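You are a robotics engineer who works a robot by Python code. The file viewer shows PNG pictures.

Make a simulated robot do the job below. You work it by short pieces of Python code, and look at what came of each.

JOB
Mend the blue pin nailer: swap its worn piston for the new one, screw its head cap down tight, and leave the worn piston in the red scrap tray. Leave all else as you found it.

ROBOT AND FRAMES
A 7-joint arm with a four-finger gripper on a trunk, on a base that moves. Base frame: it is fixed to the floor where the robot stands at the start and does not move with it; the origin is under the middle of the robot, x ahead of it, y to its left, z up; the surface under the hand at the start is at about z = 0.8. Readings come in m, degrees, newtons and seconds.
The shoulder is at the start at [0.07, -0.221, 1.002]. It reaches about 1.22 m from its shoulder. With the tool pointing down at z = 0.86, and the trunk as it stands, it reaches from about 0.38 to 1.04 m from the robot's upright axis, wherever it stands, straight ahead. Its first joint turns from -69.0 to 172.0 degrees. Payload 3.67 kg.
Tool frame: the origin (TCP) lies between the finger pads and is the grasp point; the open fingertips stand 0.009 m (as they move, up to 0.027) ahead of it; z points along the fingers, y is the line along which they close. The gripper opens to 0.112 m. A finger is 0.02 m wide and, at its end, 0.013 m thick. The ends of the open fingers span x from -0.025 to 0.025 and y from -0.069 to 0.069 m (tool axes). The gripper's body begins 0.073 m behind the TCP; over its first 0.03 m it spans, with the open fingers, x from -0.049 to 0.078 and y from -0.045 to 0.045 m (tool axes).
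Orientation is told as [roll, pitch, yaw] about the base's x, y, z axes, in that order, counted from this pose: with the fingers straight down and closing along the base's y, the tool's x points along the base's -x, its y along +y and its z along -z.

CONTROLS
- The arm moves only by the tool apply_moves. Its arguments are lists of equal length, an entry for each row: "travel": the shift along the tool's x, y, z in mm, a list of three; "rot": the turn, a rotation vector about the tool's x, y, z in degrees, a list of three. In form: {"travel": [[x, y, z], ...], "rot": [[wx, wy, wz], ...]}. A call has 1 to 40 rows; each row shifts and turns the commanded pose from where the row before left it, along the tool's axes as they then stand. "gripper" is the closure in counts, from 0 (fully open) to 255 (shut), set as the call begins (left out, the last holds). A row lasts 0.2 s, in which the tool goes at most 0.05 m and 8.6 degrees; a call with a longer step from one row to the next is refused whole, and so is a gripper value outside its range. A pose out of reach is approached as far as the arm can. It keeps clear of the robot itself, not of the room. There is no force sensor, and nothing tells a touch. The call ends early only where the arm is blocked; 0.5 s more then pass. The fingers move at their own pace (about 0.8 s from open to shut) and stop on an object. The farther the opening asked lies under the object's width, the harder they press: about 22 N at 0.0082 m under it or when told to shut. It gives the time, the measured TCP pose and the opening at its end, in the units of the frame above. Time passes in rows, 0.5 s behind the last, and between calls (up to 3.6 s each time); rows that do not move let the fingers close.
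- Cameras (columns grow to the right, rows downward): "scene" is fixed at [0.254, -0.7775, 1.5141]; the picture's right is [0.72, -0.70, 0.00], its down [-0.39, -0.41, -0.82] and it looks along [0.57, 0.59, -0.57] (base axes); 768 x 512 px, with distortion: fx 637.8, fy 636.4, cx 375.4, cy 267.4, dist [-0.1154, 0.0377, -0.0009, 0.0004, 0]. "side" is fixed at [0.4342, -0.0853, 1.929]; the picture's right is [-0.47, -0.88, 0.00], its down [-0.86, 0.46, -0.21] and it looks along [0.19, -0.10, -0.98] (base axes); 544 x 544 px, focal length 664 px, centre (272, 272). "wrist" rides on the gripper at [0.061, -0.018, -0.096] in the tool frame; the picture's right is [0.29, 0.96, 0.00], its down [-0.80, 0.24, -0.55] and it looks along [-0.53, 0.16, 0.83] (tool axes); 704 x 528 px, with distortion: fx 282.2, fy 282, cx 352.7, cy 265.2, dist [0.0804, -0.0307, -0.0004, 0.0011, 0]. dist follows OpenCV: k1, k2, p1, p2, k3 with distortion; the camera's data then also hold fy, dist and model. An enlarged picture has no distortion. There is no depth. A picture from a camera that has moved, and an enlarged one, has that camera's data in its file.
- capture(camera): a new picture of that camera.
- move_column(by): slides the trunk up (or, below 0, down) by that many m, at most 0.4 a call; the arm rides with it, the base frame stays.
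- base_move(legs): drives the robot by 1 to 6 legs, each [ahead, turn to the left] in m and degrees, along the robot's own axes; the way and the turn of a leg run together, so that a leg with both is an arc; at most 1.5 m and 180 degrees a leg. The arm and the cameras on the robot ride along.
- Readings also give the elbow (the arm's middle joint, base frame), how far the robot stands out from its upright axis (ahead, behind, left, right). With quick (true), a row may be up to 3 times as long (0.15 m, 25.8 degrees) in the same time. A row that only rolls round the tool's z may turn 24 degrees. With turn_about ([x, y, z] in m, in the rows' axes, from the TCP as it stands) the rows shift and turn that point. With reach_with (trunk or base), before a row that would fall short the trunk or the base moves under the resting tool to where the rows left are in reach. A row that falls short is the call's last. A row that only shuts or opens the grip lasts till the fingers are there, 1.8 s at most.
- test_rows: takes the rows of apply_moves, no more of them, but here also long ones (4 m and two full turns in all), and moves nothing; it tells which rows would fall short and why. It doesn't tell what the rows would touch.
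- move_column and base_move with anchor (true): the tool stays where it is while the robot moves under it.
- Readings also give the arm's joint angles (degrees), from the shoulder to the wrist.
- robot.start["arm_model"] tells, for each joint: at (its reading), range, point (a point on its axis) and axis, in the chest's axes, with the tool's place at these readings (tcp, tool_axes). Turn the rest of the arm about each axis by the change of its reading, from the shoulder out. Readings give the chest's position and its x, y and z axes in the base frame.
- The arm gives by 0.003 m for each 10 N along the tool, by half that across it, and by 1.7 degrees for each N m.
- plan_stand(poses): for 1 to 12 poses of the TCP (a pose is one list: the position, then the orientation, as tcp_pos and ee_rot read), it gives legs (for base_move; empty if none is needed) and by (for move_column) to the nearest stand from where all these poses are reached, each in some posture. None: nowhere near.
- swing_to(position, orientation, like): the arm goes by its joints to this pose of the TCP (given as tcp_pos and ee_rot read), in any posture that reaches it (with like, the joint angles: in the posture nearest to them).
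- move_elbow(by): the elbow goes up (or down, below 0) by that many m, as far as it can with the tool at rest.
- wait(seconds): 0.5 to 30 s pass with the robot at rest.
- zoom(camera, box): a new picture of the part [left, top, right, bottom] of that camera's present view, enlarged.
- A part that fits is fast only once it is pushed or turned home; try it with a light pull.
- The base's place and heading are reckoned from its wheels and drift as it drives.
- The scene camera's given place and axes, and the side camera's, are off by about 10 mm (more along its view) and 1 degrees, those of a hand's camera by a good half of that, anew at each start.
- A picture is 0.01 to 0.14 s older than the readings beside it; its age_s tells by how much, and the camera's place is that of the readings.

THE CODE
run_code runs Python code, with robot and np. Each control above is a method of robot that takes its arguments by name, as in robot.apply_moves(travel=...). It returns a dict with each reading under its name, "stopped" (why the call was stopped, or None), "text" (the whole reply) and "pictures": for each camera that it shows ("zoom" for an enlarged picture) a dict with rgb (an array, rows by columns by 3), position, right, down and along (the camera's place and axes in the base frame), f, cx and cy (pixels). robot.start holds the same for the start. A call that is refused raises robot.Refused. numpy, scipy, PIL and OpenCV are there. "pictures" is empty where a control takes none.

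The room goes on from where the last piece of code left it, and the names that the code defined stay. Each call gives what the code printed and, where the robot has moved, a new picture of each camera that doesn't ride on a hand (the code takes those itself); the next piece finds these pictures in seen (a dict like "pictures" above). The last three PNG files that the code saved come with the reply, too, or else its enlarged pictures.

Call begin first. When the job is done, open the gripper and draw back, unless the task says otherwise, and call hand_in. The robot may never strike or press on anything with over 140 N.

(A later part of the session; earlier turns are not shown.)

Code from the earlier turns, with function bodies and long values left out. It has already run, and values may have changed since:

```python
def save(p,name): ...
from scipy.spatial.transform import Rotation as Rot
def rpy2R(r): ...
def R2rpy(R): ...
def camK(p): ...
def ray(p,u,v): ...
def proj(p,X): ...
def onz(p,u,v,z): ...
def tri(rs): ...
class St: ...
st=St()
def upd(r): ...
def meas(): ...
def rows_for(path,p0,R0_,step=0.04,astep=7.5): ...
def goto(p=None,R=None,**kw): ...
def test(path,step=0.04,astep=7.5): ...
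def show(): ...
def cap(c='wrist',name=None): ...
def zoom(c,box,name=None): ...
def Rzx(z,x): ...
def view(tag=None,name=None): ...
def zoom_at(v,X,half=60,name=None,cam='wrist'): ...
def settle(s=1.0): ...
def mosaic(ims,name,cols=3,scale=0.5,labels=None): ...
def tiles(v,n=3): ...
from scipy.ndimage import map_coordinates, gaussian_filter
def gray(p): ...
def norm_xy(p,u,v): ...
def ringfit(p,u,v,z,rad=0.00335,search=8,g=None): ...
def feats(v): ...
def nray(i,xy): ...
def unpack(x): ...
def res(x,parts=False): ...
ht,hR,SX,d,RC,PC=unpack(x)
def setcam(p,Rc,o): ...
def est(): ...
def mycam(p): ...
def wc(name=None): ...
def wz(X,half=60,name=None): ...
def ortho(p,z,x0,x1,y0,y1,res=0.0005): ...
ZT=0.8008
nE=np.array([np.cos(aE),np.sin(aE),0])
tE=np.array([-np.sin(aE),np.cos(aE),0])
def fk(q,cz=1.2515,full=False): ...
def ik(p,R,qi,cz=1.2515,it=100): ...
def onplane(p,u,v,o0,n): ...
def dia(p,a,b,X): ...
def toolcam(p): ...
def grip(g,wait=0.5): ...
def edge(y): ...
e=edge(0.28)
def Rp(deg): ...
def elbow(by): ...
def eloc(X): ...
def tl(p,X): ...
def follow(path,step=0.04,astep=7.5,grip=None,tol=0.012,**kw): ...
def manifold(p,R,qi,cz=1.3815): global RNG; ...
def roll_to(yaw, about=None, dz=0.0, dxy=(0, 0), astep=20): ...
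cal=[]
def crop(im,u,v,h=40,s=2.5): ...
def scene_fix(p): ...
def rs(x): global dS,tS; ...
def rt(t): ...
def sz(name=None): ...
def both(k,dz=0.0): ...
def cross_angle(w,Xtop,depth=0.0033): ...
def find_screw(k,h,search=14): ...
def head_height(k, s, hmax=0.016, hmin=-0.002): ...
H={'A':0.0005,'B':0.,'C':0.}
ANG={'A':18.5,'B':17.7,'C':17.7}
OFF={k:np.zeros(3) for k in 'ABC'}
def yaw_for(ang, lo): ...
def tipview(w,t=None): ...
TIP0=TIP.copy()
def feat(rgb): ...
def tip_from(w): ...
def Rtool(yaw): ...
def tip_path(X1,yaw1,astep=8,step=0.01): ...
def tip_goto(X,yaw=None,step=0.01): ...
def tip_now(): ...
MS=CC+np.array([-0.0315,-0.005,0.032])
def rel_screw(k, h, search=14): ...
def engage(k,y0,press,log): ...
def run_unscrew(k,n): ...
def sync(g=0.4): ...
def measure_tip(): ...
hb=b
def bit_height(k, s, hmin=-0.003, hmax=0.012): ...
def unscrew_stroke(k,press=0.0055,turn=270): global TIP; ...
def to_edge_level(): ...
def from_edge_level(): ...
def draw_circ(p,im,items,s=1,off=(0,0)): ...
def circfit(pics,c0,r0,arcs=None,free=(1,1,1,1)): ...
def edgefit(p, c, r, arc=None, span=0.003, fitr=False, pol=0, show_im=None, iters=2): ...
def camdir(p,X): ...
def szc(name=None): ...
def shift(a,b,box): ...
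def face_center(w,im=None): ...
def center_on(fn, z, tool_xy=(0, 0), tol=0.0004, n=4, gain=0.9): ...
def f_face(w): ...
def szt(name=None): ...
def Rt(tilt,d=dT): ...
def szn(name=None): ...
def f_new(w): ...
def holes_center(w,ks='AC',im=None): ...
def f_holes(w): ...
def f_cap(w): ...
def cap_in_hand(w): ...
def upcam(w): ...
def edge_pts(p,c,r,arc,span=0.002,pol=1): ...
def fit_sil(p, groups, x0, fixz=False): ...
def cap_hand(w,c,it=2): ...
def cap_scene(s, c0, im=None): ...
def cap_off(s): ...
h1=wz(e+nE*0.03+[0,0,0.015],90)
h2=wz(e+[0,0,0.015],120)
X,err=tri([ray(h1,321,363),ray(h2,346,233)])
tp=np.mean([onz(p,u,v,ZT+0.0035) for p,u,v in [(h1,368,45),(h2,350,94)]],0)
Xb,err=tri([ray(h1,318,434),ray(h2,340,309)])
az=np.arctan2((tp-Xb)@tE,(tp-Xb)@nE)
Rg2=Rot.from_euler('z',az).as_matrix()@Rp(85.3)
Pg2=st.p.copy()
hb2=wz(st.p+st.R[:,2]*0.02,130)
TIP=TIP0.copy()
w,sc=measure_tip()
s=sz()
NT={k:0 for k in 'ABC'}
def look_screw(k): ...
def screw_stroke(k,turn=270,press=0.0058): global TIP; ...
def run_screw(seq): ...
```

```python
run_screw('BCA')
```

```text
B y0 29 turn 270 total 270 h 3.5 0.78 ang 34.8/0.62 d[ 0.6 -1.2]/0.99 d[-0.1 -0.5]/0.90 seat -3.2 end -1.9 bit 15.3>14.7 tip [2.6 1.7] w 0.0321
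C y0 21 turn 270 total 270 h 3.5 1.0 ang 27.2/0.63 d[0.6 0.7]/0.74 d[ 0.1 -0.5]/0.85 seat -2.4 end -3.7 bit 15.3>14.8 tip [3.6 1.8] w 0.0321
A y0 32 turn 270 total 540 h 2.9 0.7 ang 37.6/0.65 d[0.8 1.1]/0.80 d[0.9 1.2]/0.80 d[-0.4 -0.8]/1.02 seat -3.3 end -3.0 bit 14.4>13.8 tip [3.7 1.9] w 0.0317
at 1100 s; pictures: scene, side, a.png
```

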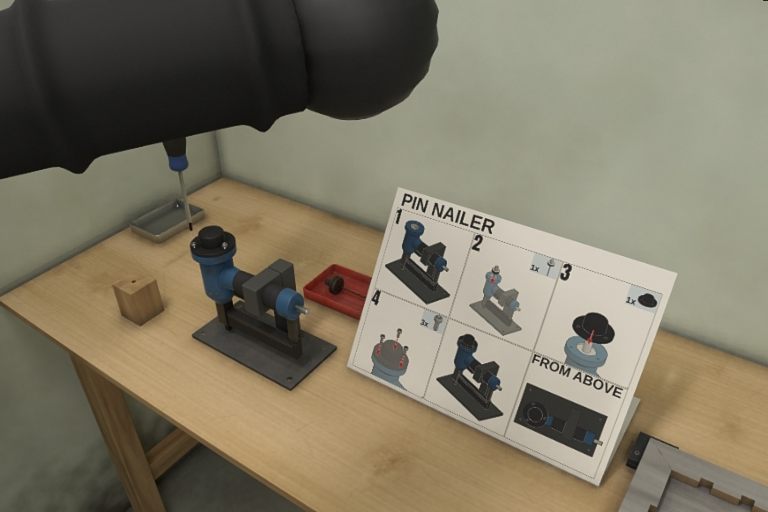

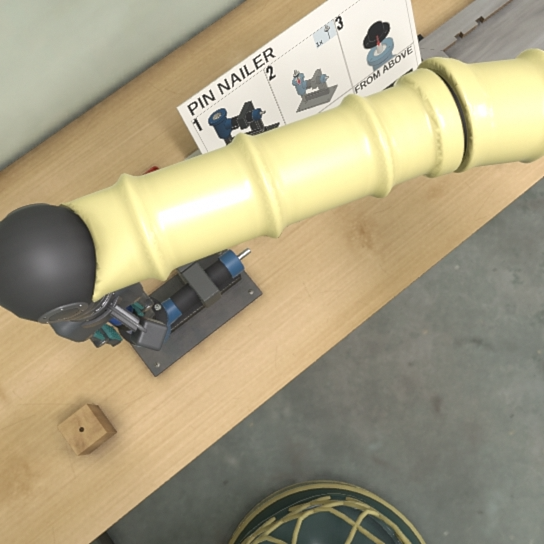

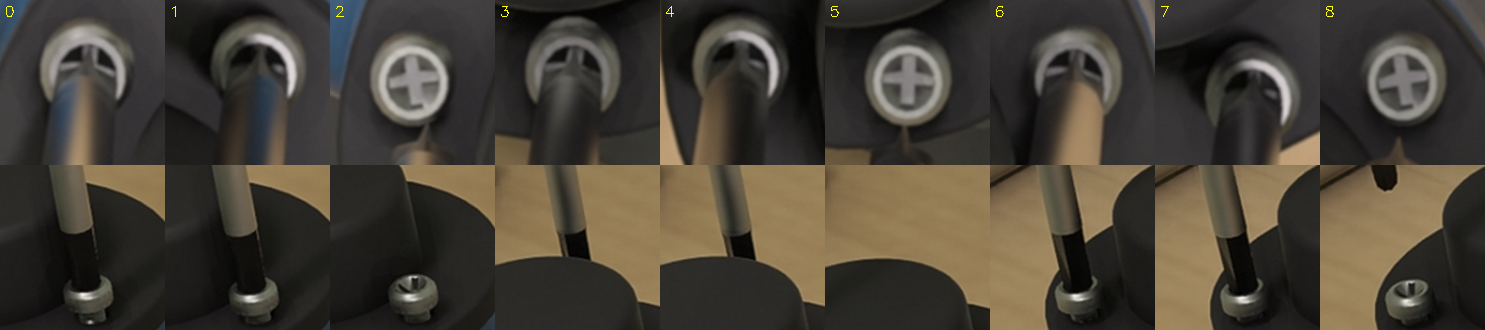

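```python
def keep_elbow():
    z=st.r['elbow'][2]
    if z>1.545 or z<1.475: upd(robot.move_elbow(by=1.51-z)); settle(0.5); sync()
def run_screw(seq):
    ims=[]
    try:
        for k in seq:
            if H[k]<0.0009: print(k,'nearly down'); continue
            keep_elbow()
            dh,turn,im=screw_stroke(k); ims+=im
            if abs(dh+0.0008*turn/360)>0.00035: print('unexpected',dh); break
    finally:
        if ims: mosaic(ims,'a.png',cols=9 if len(ims)>6 else 6,scale=0.55 if len(ims)>6 else 0.8)
run_screw('BCABCA')
```

```text
B y0 35 turn 270 total 540 h 2.9 0.77 ang 41.3/0.62 d[0.1 0.3]/0.78 seat -2.6 end -4.7 bit 14.6>14.0 tip [3.  1.5] w 0.0317
C y0 27 turn 270 total 540 h 2.8 1.0 ang 33.1/0.60 d[-0.7  0.9]/0.86 d[ 0. -1.]/0.92 d[-0.5 -0.6]/0.94 seat -3.1 end -4.3 bit 14.6>14.1 tip [3.8 1.6] w 0.0317
A y0 40 turn 270 total 810 h 2.3 0.65 ang 45.7/0.59 d[-0.3 -1.8]/1.04 d[0.9 0.8]/0.85 d[ 0.5 -0.4]/0.97 seat -3.1 end -3.7 bit 13.7>13.1 tip [2.7 1.2] w 0.0317
B y0 35 turn 270 total 810 h 2.3 0.74 ang 41.3/0.60 d[ 0.3 -0.1]/0.84 seat -3.2 end -4.2 bit 14.1>13.7 tip [2.6 1.1] w 0.0317
C y0 32 turn 270 total 810 h 2.2 1.0 ang 37.5/0.62 d[-0.5 -1.6]/1.03 d[-0.5  0.1]/0.81 seat -2.9 end -3.3 bit 14.0>13.5 tip [1.2 0.5] w 0.0317
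A y0 42 turn 270 total 1080 h 1.7 0.65 ang 47.7/0.57 d[-1.9  0.1]/1.04 d[-0.2  0.1]/0.91 seat -3.8 end -3.4 bit 13.1>12.5 tip [1.4 0.6] w 0.0317
at 1241 s; pictures: scene, side, a.png
```

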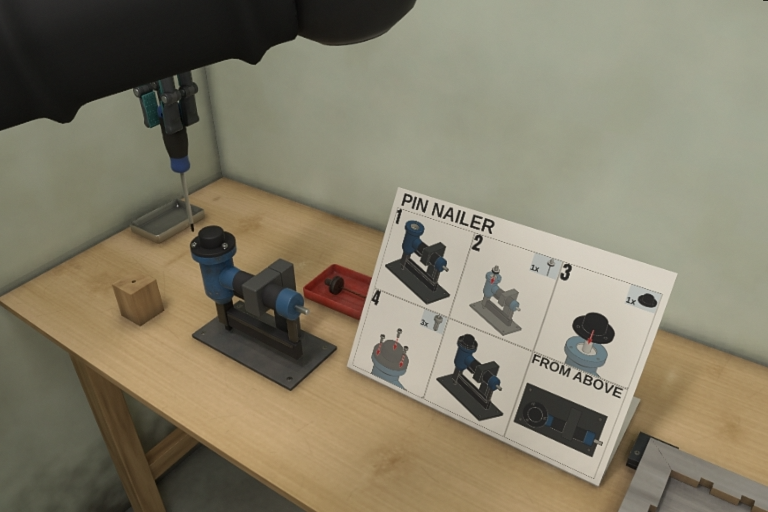

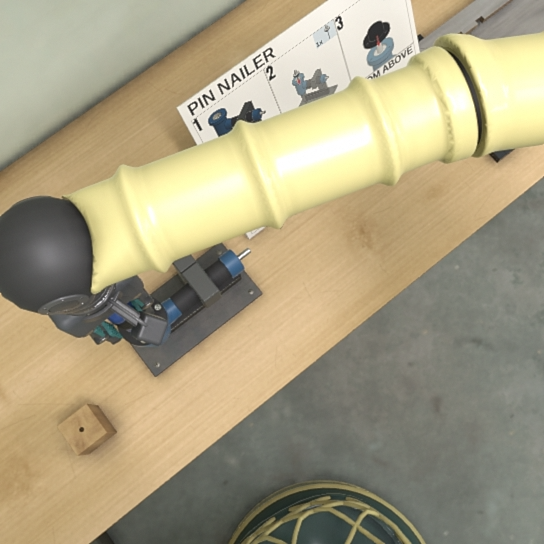

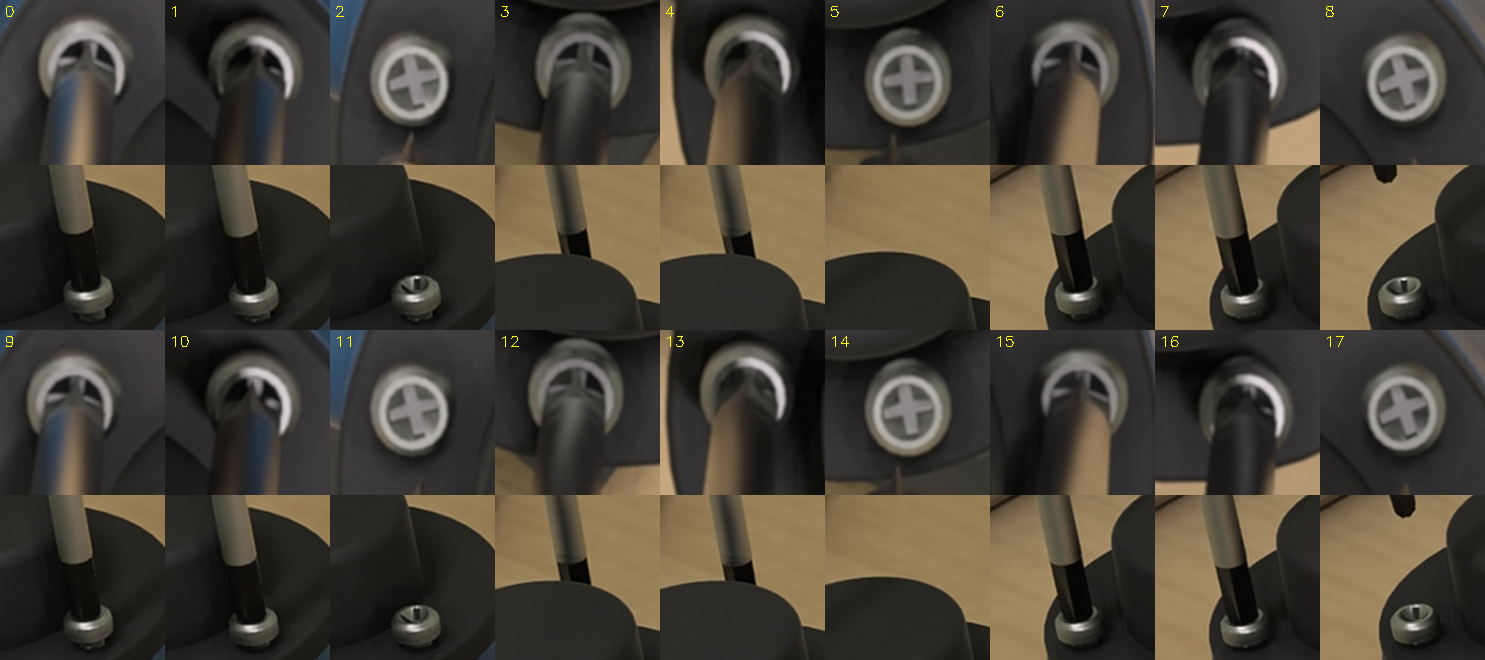

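```python
BIT=7.5
run_screw('BCABCA'); print(H,NT)
```

```text
B y0 37 turn 270 total 1080 h 1.7 0.74 ang 44.7/0.61 d[-0.7 -0.6]/1.01 d[ 0.5 -0.1]/0.84 seat -2.4 end -2.9 bit 13.4>12.8 tip [0.5 0.3] w 0.0317
C y0 32 turn 270 total 1080 h 1.6 1.0 ang 40.0/0.61 d[-0.6  0.5]/0.85 d[-0.4 -0.9]/1.03 d[-0.1  0.1]/0.77 seat -3.1 end -2.6 bit 13.5>12.9 tip [0.9 0.4] w 0.0317
A y0 41 turn 270 total 1350 h 1.2 0.64 ang 48.4/0.60 d[-0.   0.1]/0.91 seat -2.8 end -3.1 bit 12.6>11.9 tip [0.5 0.2] w 0.0317
B y0 40 turn 270 total 1350 h 1.1 0.72 ang 47.0/0.60 d[-1.6  0.8]/0.97 d[0.3 0.1]/0.83 seat -2.1 end -2.2 bit 12.8>12.2 tip [1.  0.2] w 0.0317
C y0 34 turn 270 total 1350 h 1.1 1.0 ang 41.5/0.60 d[-0.1  0.7]/0.75 d[-0.1  0.7]/0.74 d[-0.5 -1. ]/1.03 seat -2.7 end -3.5 bit 12.9>12.4 tip [0.7 0.1] w 0.0317
A y0 44 turn 270 total 1620 h 0.6 0.64 ang 51.3/0.59 d[-0.1 -1.1]/1.05 d[0.4 0. ]/0.92 seat -2.3 end -4.0 bit 11.9>11.3 tip [ 0.4 -0. ] w 0.0317
{'A': np.float64(0.0006000000000000011), 'B': np.float64(0.0011000000000000012), 'C': np.float64(0.0011000000000000228)} {'A': 1620, 'B': 1350, 'C': 1350}
at 1380 s; pictures: scene, side, a.png
```

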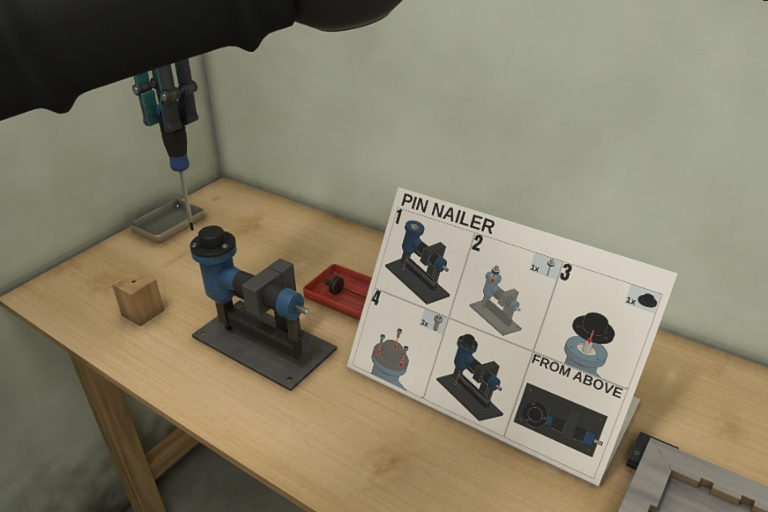

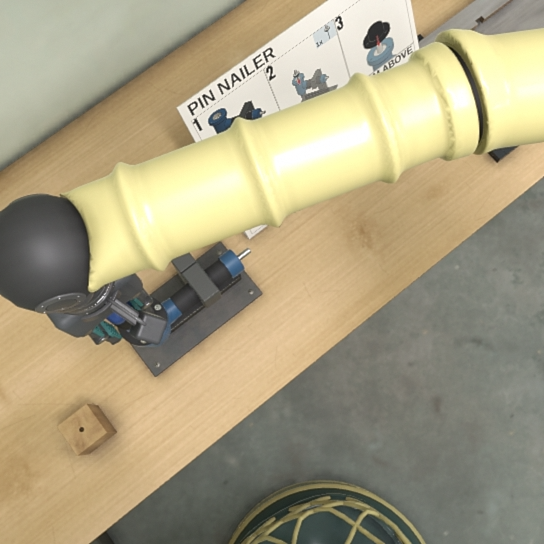

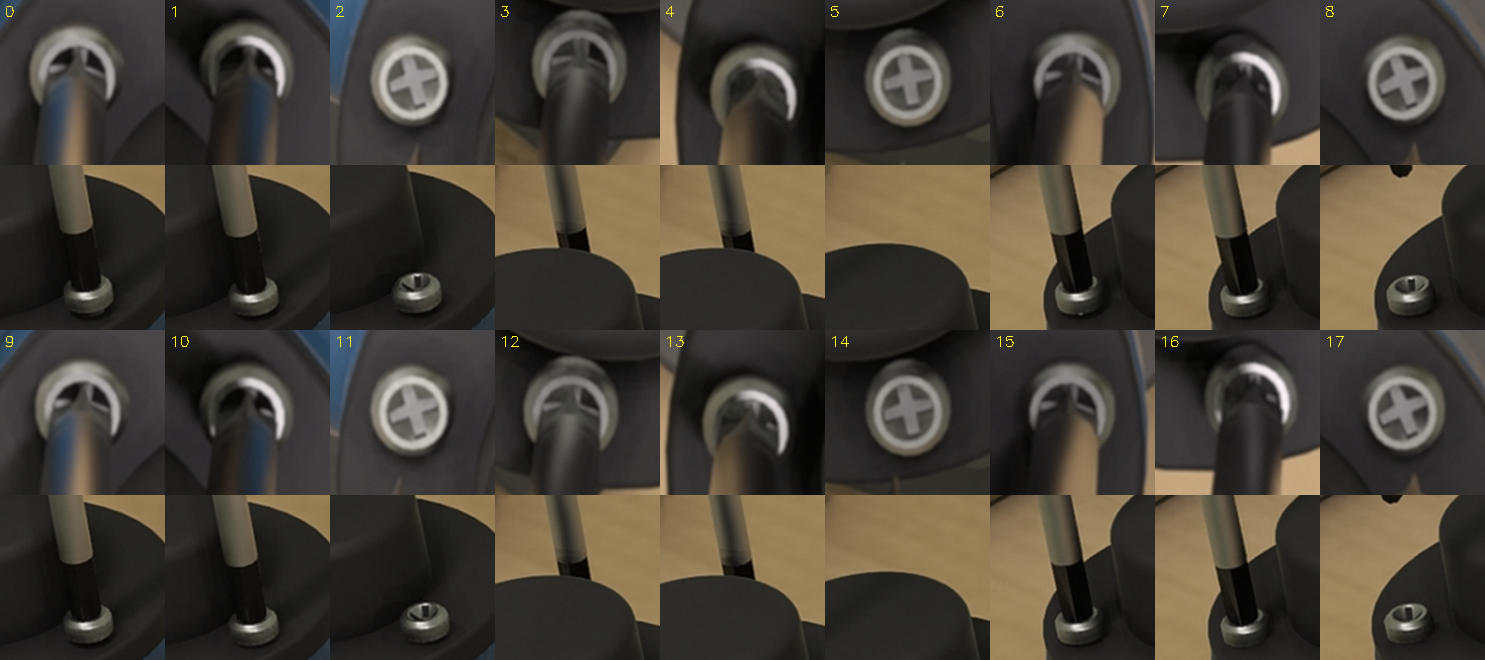

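```python
run_screw('BC'); print(H,NT); s=sz('b.png')
```

```text
B y0 41 turn 270 total 1620 h 0.5 0.71 ang 48.1/0.58 d[-0.5 -0.9]/1.07 d[ 0.6 -0.5]/0.94 d[-0.6 -0.5]/1.00 seat -3.6 end -3.4 bit 12.2>11.6 tip [-0.  -0.2] w 0.0317
C y0 34 turn 270 total 1620 h 0.4 1.0 ang 41.4/0.60 d[1.8 0.1]/0.78 d[-0.   0.4]/0.72 seat -3.0 end -2.4 bit 12.3>11.7 tip [-0.1 -0.1] w 0.0317
{'A': np.float64(0.0006000000000000011), 'B': np.float64(0.0005000000000000013), 'C': np.float64(0.00040000000000002013)} {'A': 1620, 'B': 1620, 'C': 1620}
at 1429 s; pictures: scene, side, a.png, b.png
```

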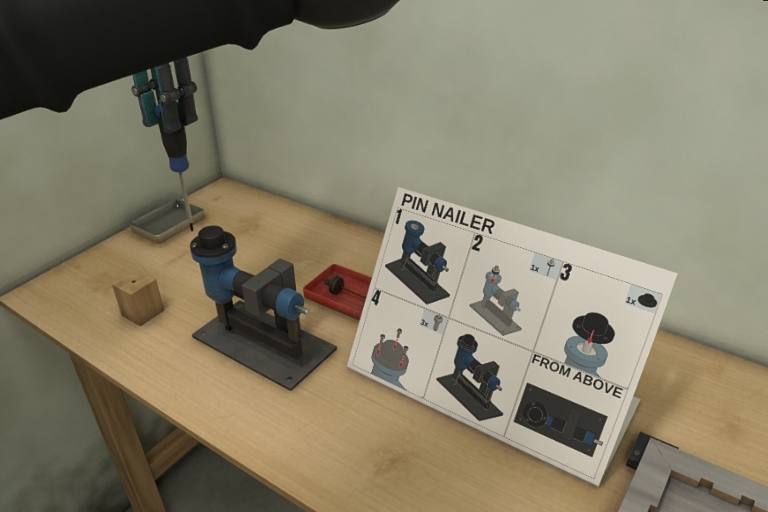

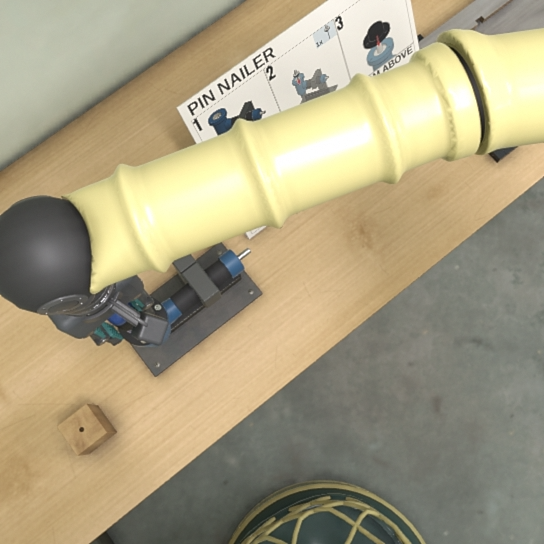

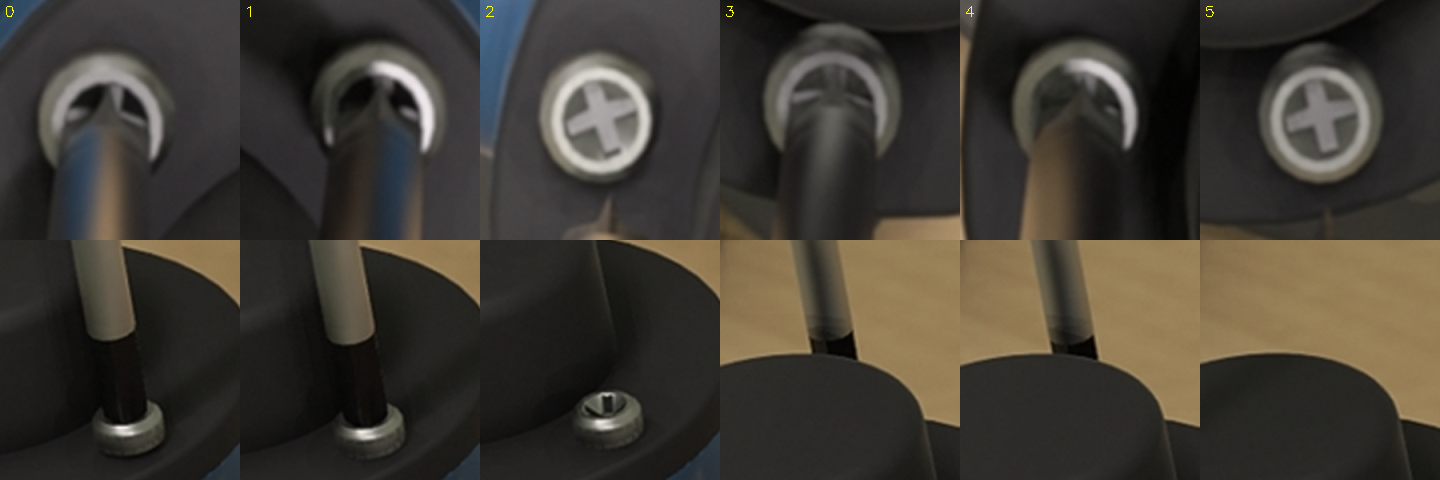

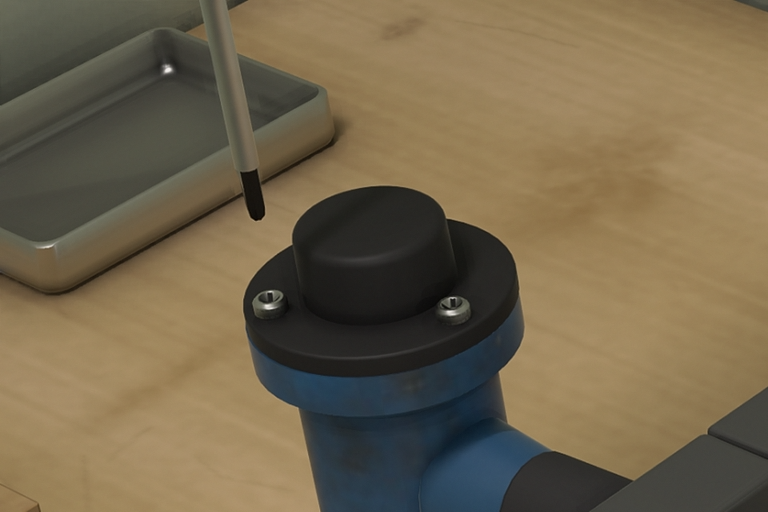

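```python
def hole_pos():
    z=zoom('wrist',[280,200,420,305]); g=gaussian_filter(z['rgb'][...,2].astype(float),2)
    uv=proj(toolcam(z),[0.0132,-0.002,0.004])[0].astype(int)
    sub=g[uv[1]-60:uv[1]+70,uv[0]-110:uv[0]+110]
    rgb=gaussian_filter(z['rgb'].astype(float),(2,2,0))[uv[1]-60:uv[1]+70,uv[0]-110:uv[0]+110]
    return z,uv
zh,uvh=hole_pos(); save(zh,'b.png'); print(uvh)
def tighten(k,steps,press=0.0075):
    log=[]; keep_elbow(); f=look_screw(k); ANG[k]=f['ang']%90; print('cross',round(ANG[k],1),round(f['conf'],2))
    y0=yaw_for(ANG[k],-17); X=engage(k,y0,press,log); print(*log); st.X=X; st.y0=y0
    return more(k,steps)
def more(k,steps):
    ims=[];lb=[]
    for d in steps:
        if d: tip_goto(tip_now()-[0,0,0.0008*d/360],st.yaw-d)
        settle(0.6); im,w_,s_=both(k,H[k]); z,uv=hole_pos(); pm,Rm=meas()
        lag=np.degrees(Rot.from_matrix(Rm@st.R.T).as_rotvec())[2]
        print(f"turned {st.y0-st.yaw:.0f} bit {bit_height(k,s_)*1000:.1f} seat {(pm[2]+(st.R@TIP)[2]-st.X[2])*1000:.1f} lag {lag:.2f} w {st.r['gripper_width']}")
        ims.append(np.vstack([im,crop(z['rgb'],uv[0],uv[1],h=150,s=1)[70:230]])); lb.append(f'{st.y0-st.yaw:.0f}')
    mosaic(ims,'a.png',cols=min(len(ims),7),scale=0.75,labels=lb)
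tighten('A',[0,120,30,20,20,15,15])
```

```text
[326 165]
cross 55.6 0.62
d[ 0.5 -0.7]/1.02 d[ 0.4 -0.7]/1.01 d[ 0.2 -0.2]/0.98 seat -2.4
turned 0 bit 11.3 seat -2.4 lag -0.05 w 0.0317
turned 120 bit 11.0 seat -2.7 lag 0.05 w 0.0317
turned 150 bit 10.9 seat -2.7 lag 0.15 w 0.0317
turned 170 bit 10.9 seat -2.8 lag 0.35 w 0.0317
turned 190 bit 10.8 seat -2.8 lag 0.35 w 0.0317
turned 205 bit 10.8 seat -2.8 lag 0.25 w 0.0317
turned 220 bit 10.9 seat -2.9 lag 0.35 w 0.0317
at 1449 s; pictures: scene, side, b.png, a.png
```

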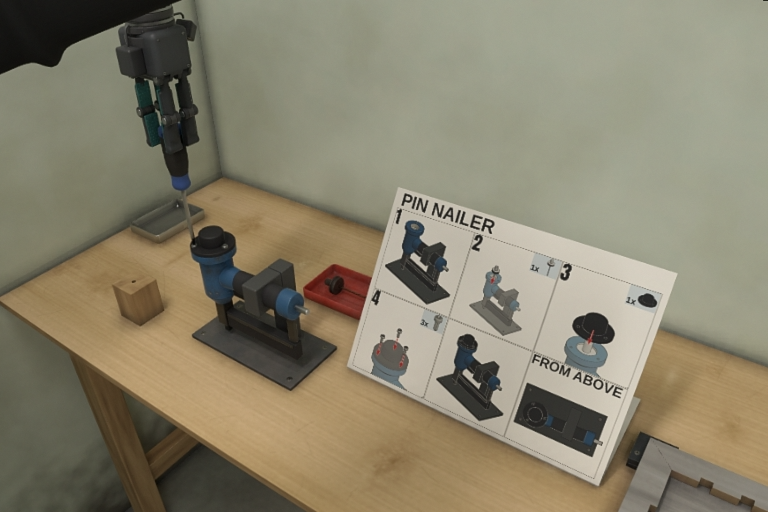

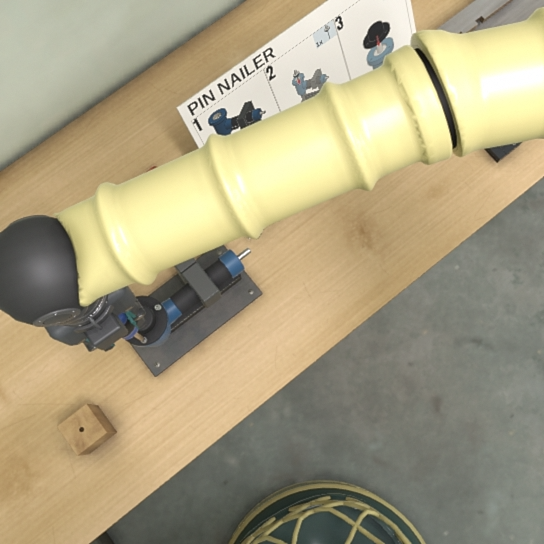

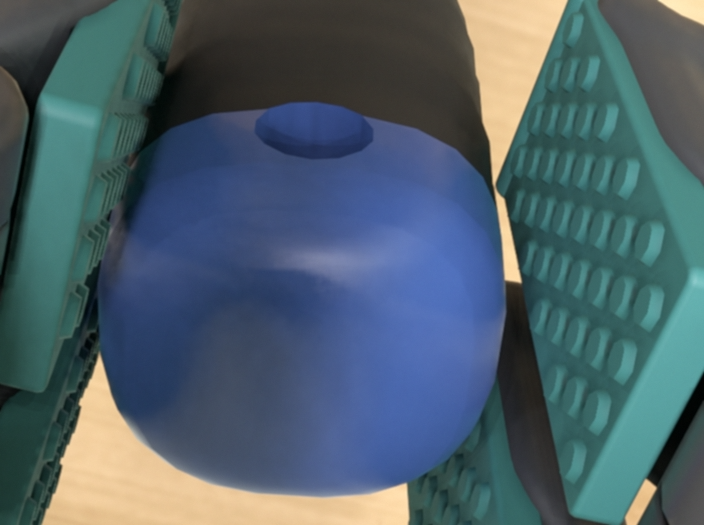

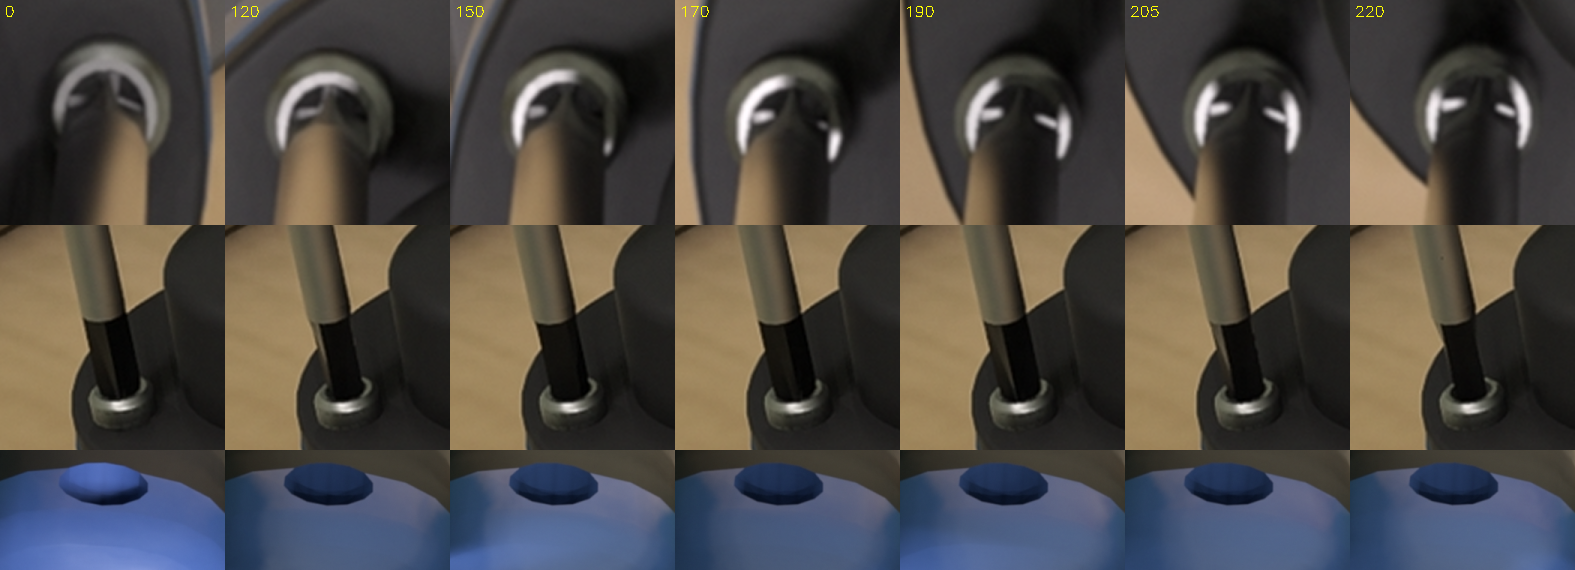

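```python
more('A',[10,10,10,10])
```

```text
turned 230 bit 10.8 seat -4.1 lag 0.45 w 0.0317
turned 240 bit 10.9 seat -4.1 lag 0.05 w 0.0317
turned 250 bit 10.9 seat -4.1 lag 0.25 w 0.0317
turned 260 bit 10.9 seat -4.1 lag 0.35 w 0.0317
at 1455 s; pictures: scene, side, a.png
```

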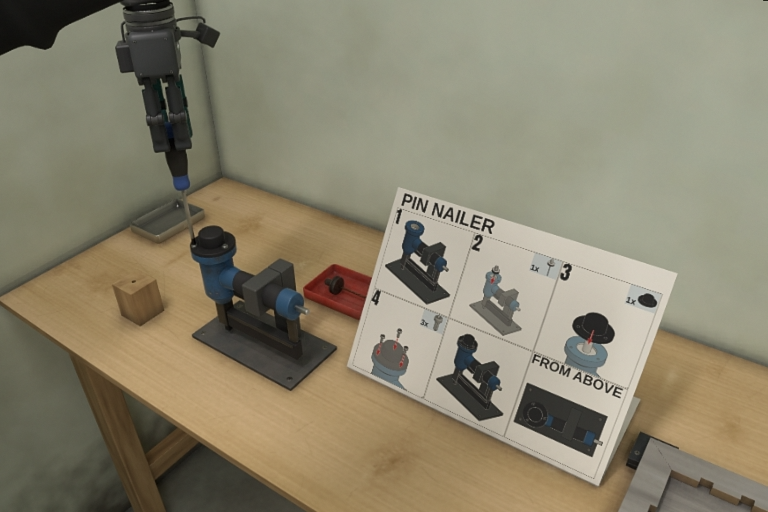

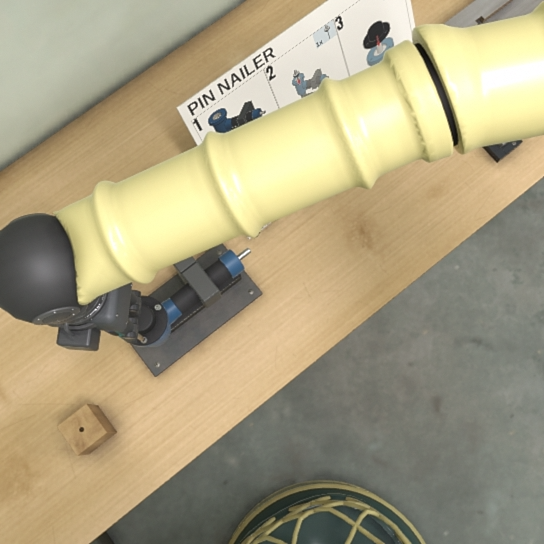

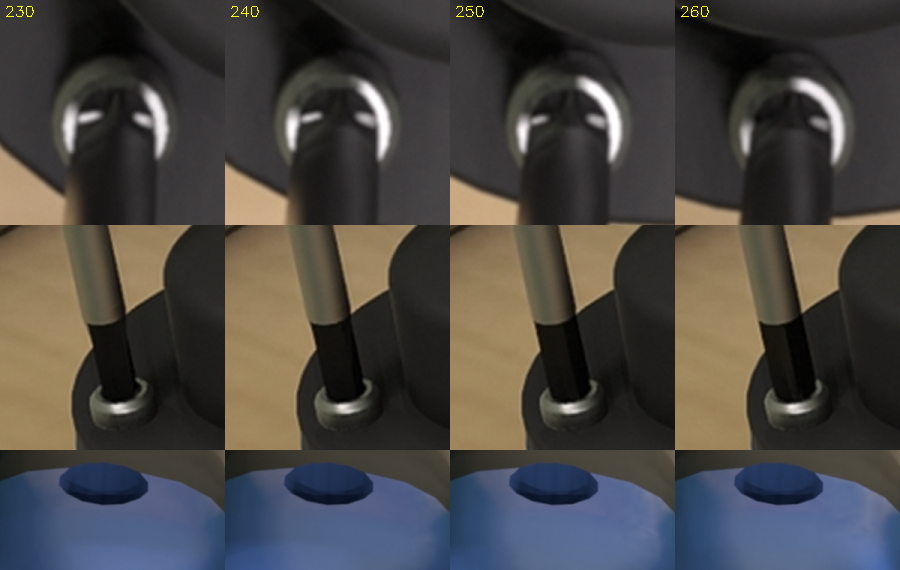

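```python
more('A',[10,10,10,10])
```

```text
turned 270 bit 10.8 seat -4.1 lag 0.25 w 0.0317
turned 280 bit 10.8 seat -3.6 lag 0.25 w 0.0317
turned 290 bit 10.9 seat -3.6 lag 0.35 w 0.0317
turned 300 bit 10.9 seat -3.6 lag 0.25 w 0.0317
at 1461 s; pictures: scene, side, a.png
```

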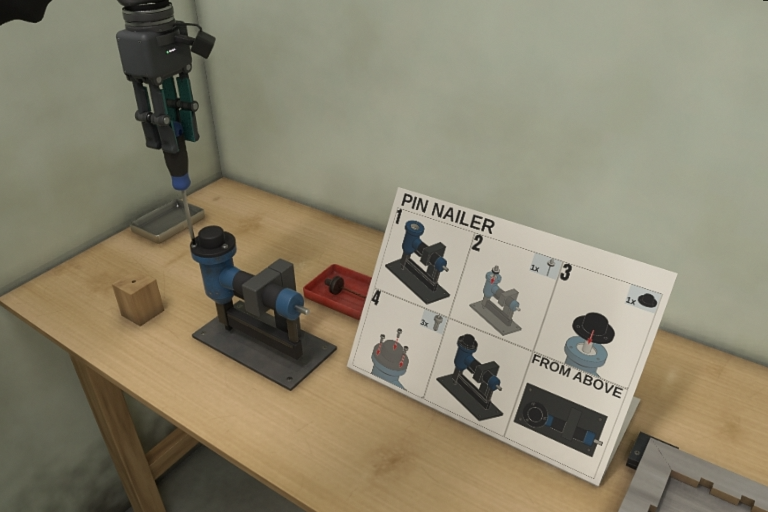

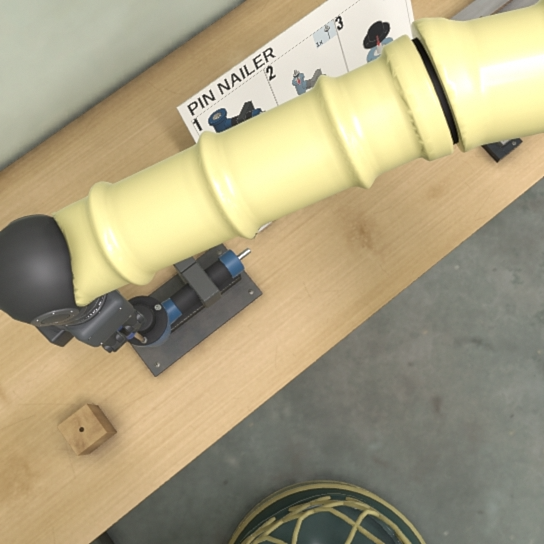

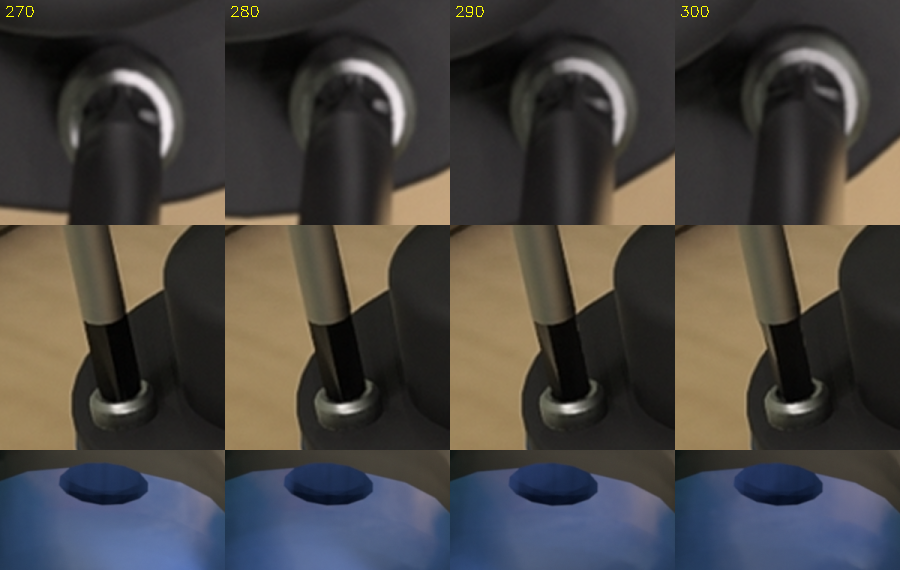

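```python
tip_goto(st.X+[0,0,0.008],step=0.003); measure_tip(); print(TIP*1000)
s=sz(); print(head_height('A',s,0.003),head_height('B',s,0.003))
H['A']=0.0; f=look_screw('A'); print(f['ang']%90,f['conf'])
mosaic([crop(f['w']['rgb'],*f['q'][:2],h=50,s=4),crop(s['rgb'],270,305,h=33,s=6),crop(cal[0]['s']['rgb'],270,425,h=33,s=6)],'a.png',cols=3,scale=1)
print(proj(s,SX['A']),proj(scene_fix(cal[0]['s']),SX['A']))
```

```text
[ -0.1249  -0.2713 198.7246]
(np.float32(0.85291755), np.float64(0.00010000000000000113), -1) (np.float32(0.7074718), np.float64(0.0005000000000000013), -2)
33.365385882713134 0.6534006742085985
[[270.3713 297.7403]] [[271.0043 416.8222]]
at 1469 s; pictures: scene, side, a.png
```

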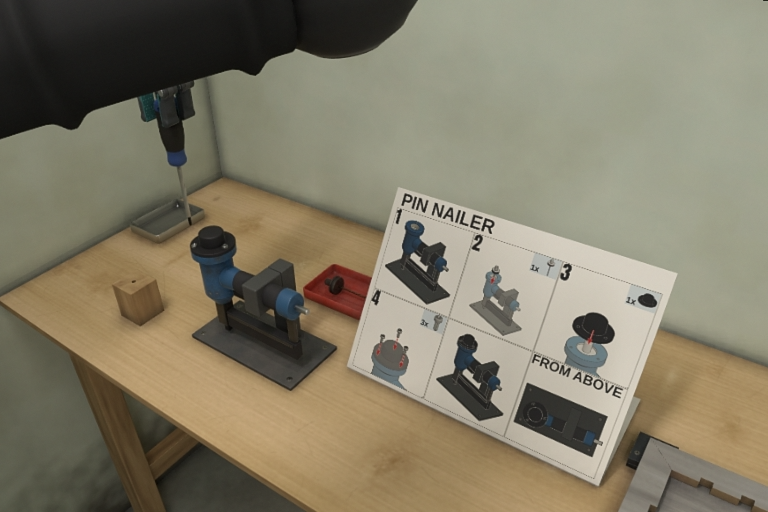

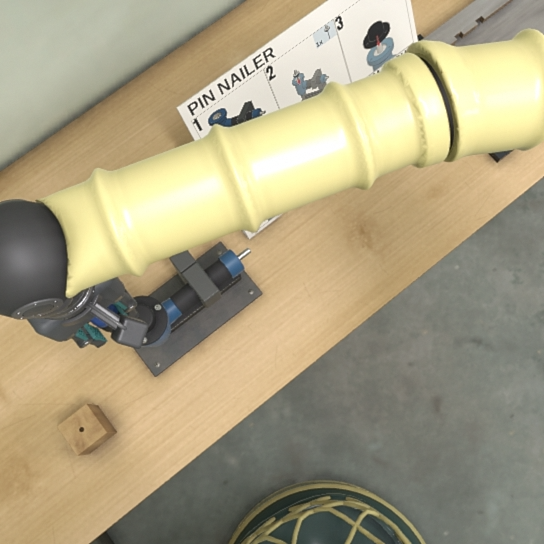

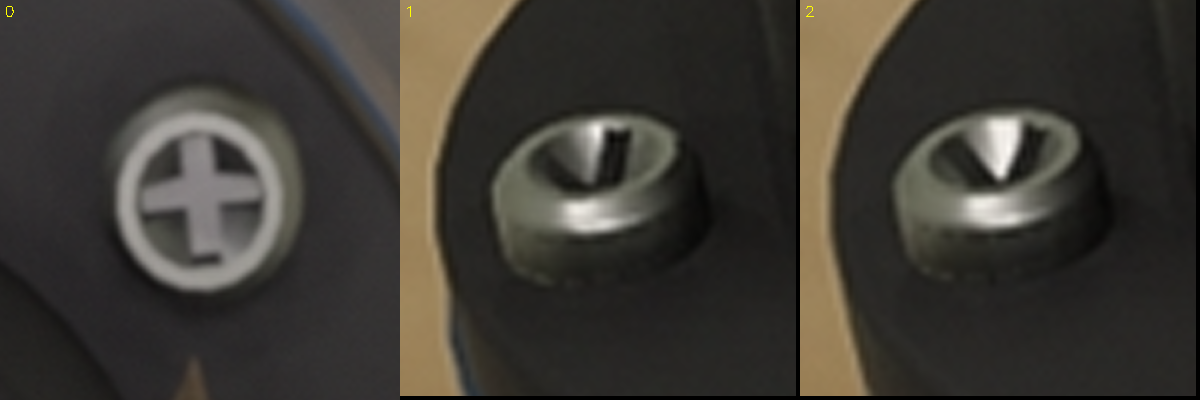

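```python
sA0=sz()
tighten('A',[0,8,8,8,16,16,16])
```

```text
cross 32.8 0.66
d[0.5 0.2]/0.86 seat -2.6
turned 0 bit 10.8 seat -2.6 lag -0.30 w 0.0317
turned 8 bit 10.8 seat -2.6 lag 0.20 w 0.0317
turned 16 bit 10.8 seat -2.6 lag -0.20 w 0.0317
turned 24 bit 10.8 seat -2.6 lag 0.20 w 0.0317
turned 40 bit 10.8 seat -2.6 lag 0.30 w 0.0317
turned 56 bit 10.8 seat -2.1 lag 0.10 w 0.0317
turned 72 bit 10.7 seat -2.1 lag 0.20 w 0.0317
at 1485 s; pictures: scene, side, a.png
```

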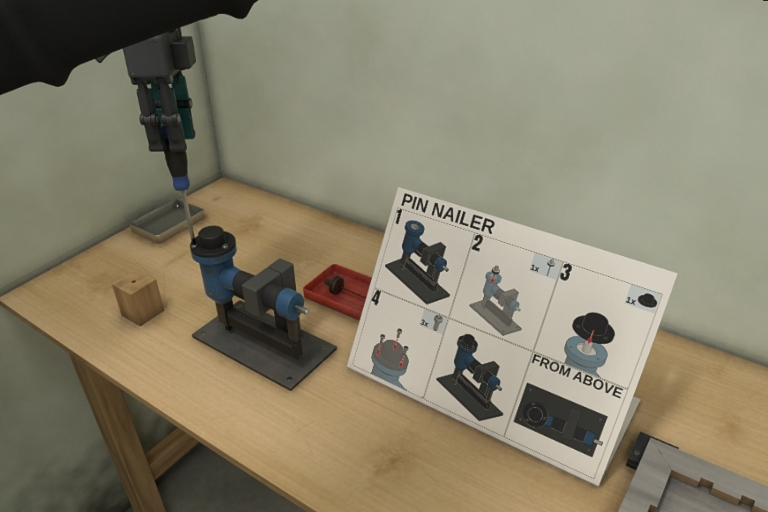

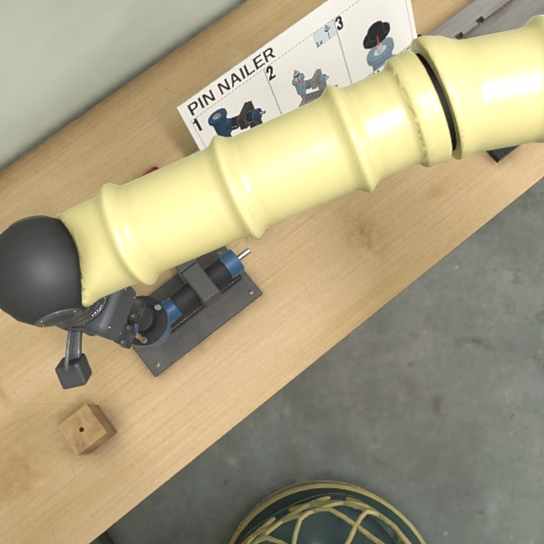

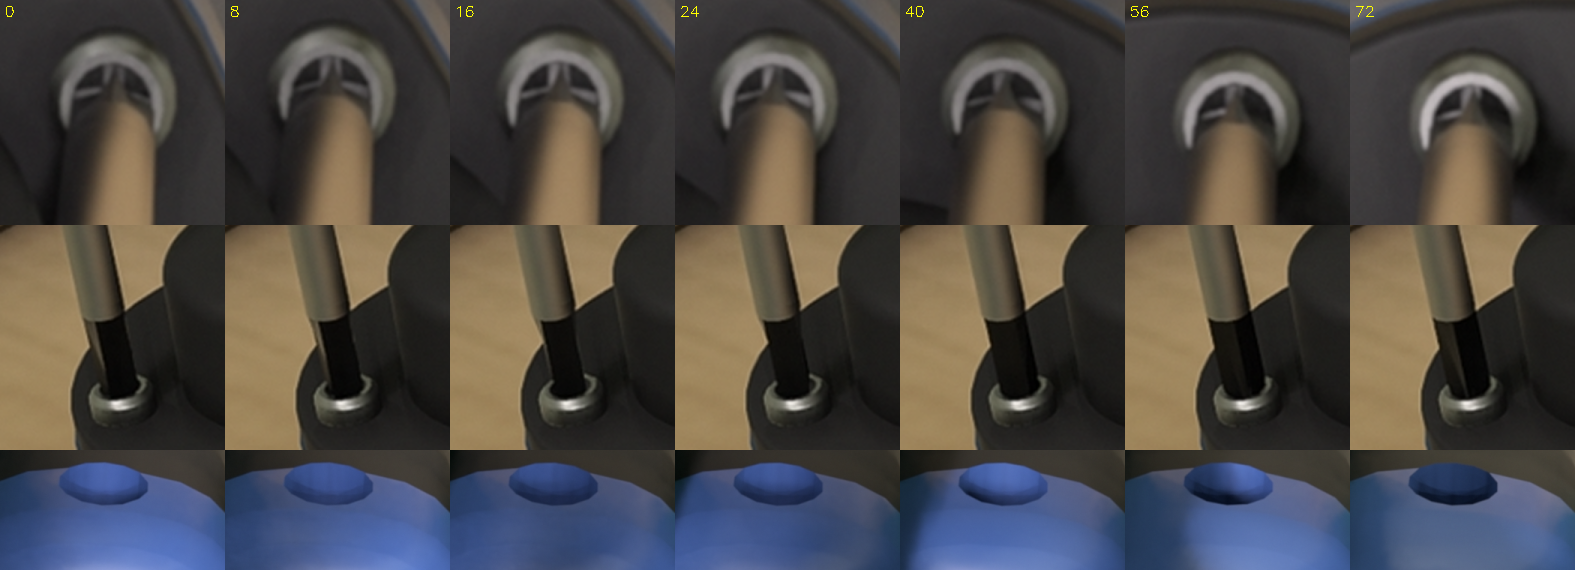

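```python
def bit_fine(k,s):
    g=gaussian_filter(gray(s),0.6); hs=np.arange(0.008,0.015,0.00002); uv=proj(s,SX[k]+np.outer(hs,[0,0,1]))
    prof=np.mean([map_coordinates(g,[uv[:,1],uv[:,0]+du],order=3) for du in (-3,-1.5,0,1.5,3)],0)
    lo,hi=prof[20:60].mean(),prof[-80:-30].mean(); return hs[np.argmax(prof>(lo+hi)/2)]*1000
def steps_log(k,steps):
    for d in steps:
        if d: tip_goto(tip_now()-[0,0,0.0008*d/360],st.yaw-d)
        settle(0.6); s_=sz(); pm,Rm=meas(); lag=np.degrees(Rot.from_matrix(Rm@st.R.T).as_rotvec())[2]
        print(f"turned {st.y0-st.yaw:.0f} yaw {st.yaw:.0f} bit {bit_fine(k,s_):.2f} lag {lag:.2f}")
print(st.yaw)
steps_log('A',[0,-30,-30,-30,-25])
```

```text
-46.701807725189674
turned 72 yaw -47 bit 10.90 lag -0.10
turned 42 yaw -17 bit 10.94 lag -0.30
turned 12 yaw 13 bit 10.96 lag -0.20
turned -18 yaw 43 bit 11.00 lag -0.50
turned -43 yaw 68 bit 11.00 lag -0.10
at 1493 s; pictures: scene, side, 2200_zoom.png, 2203_zoom.png, 2206_zoom.png
```

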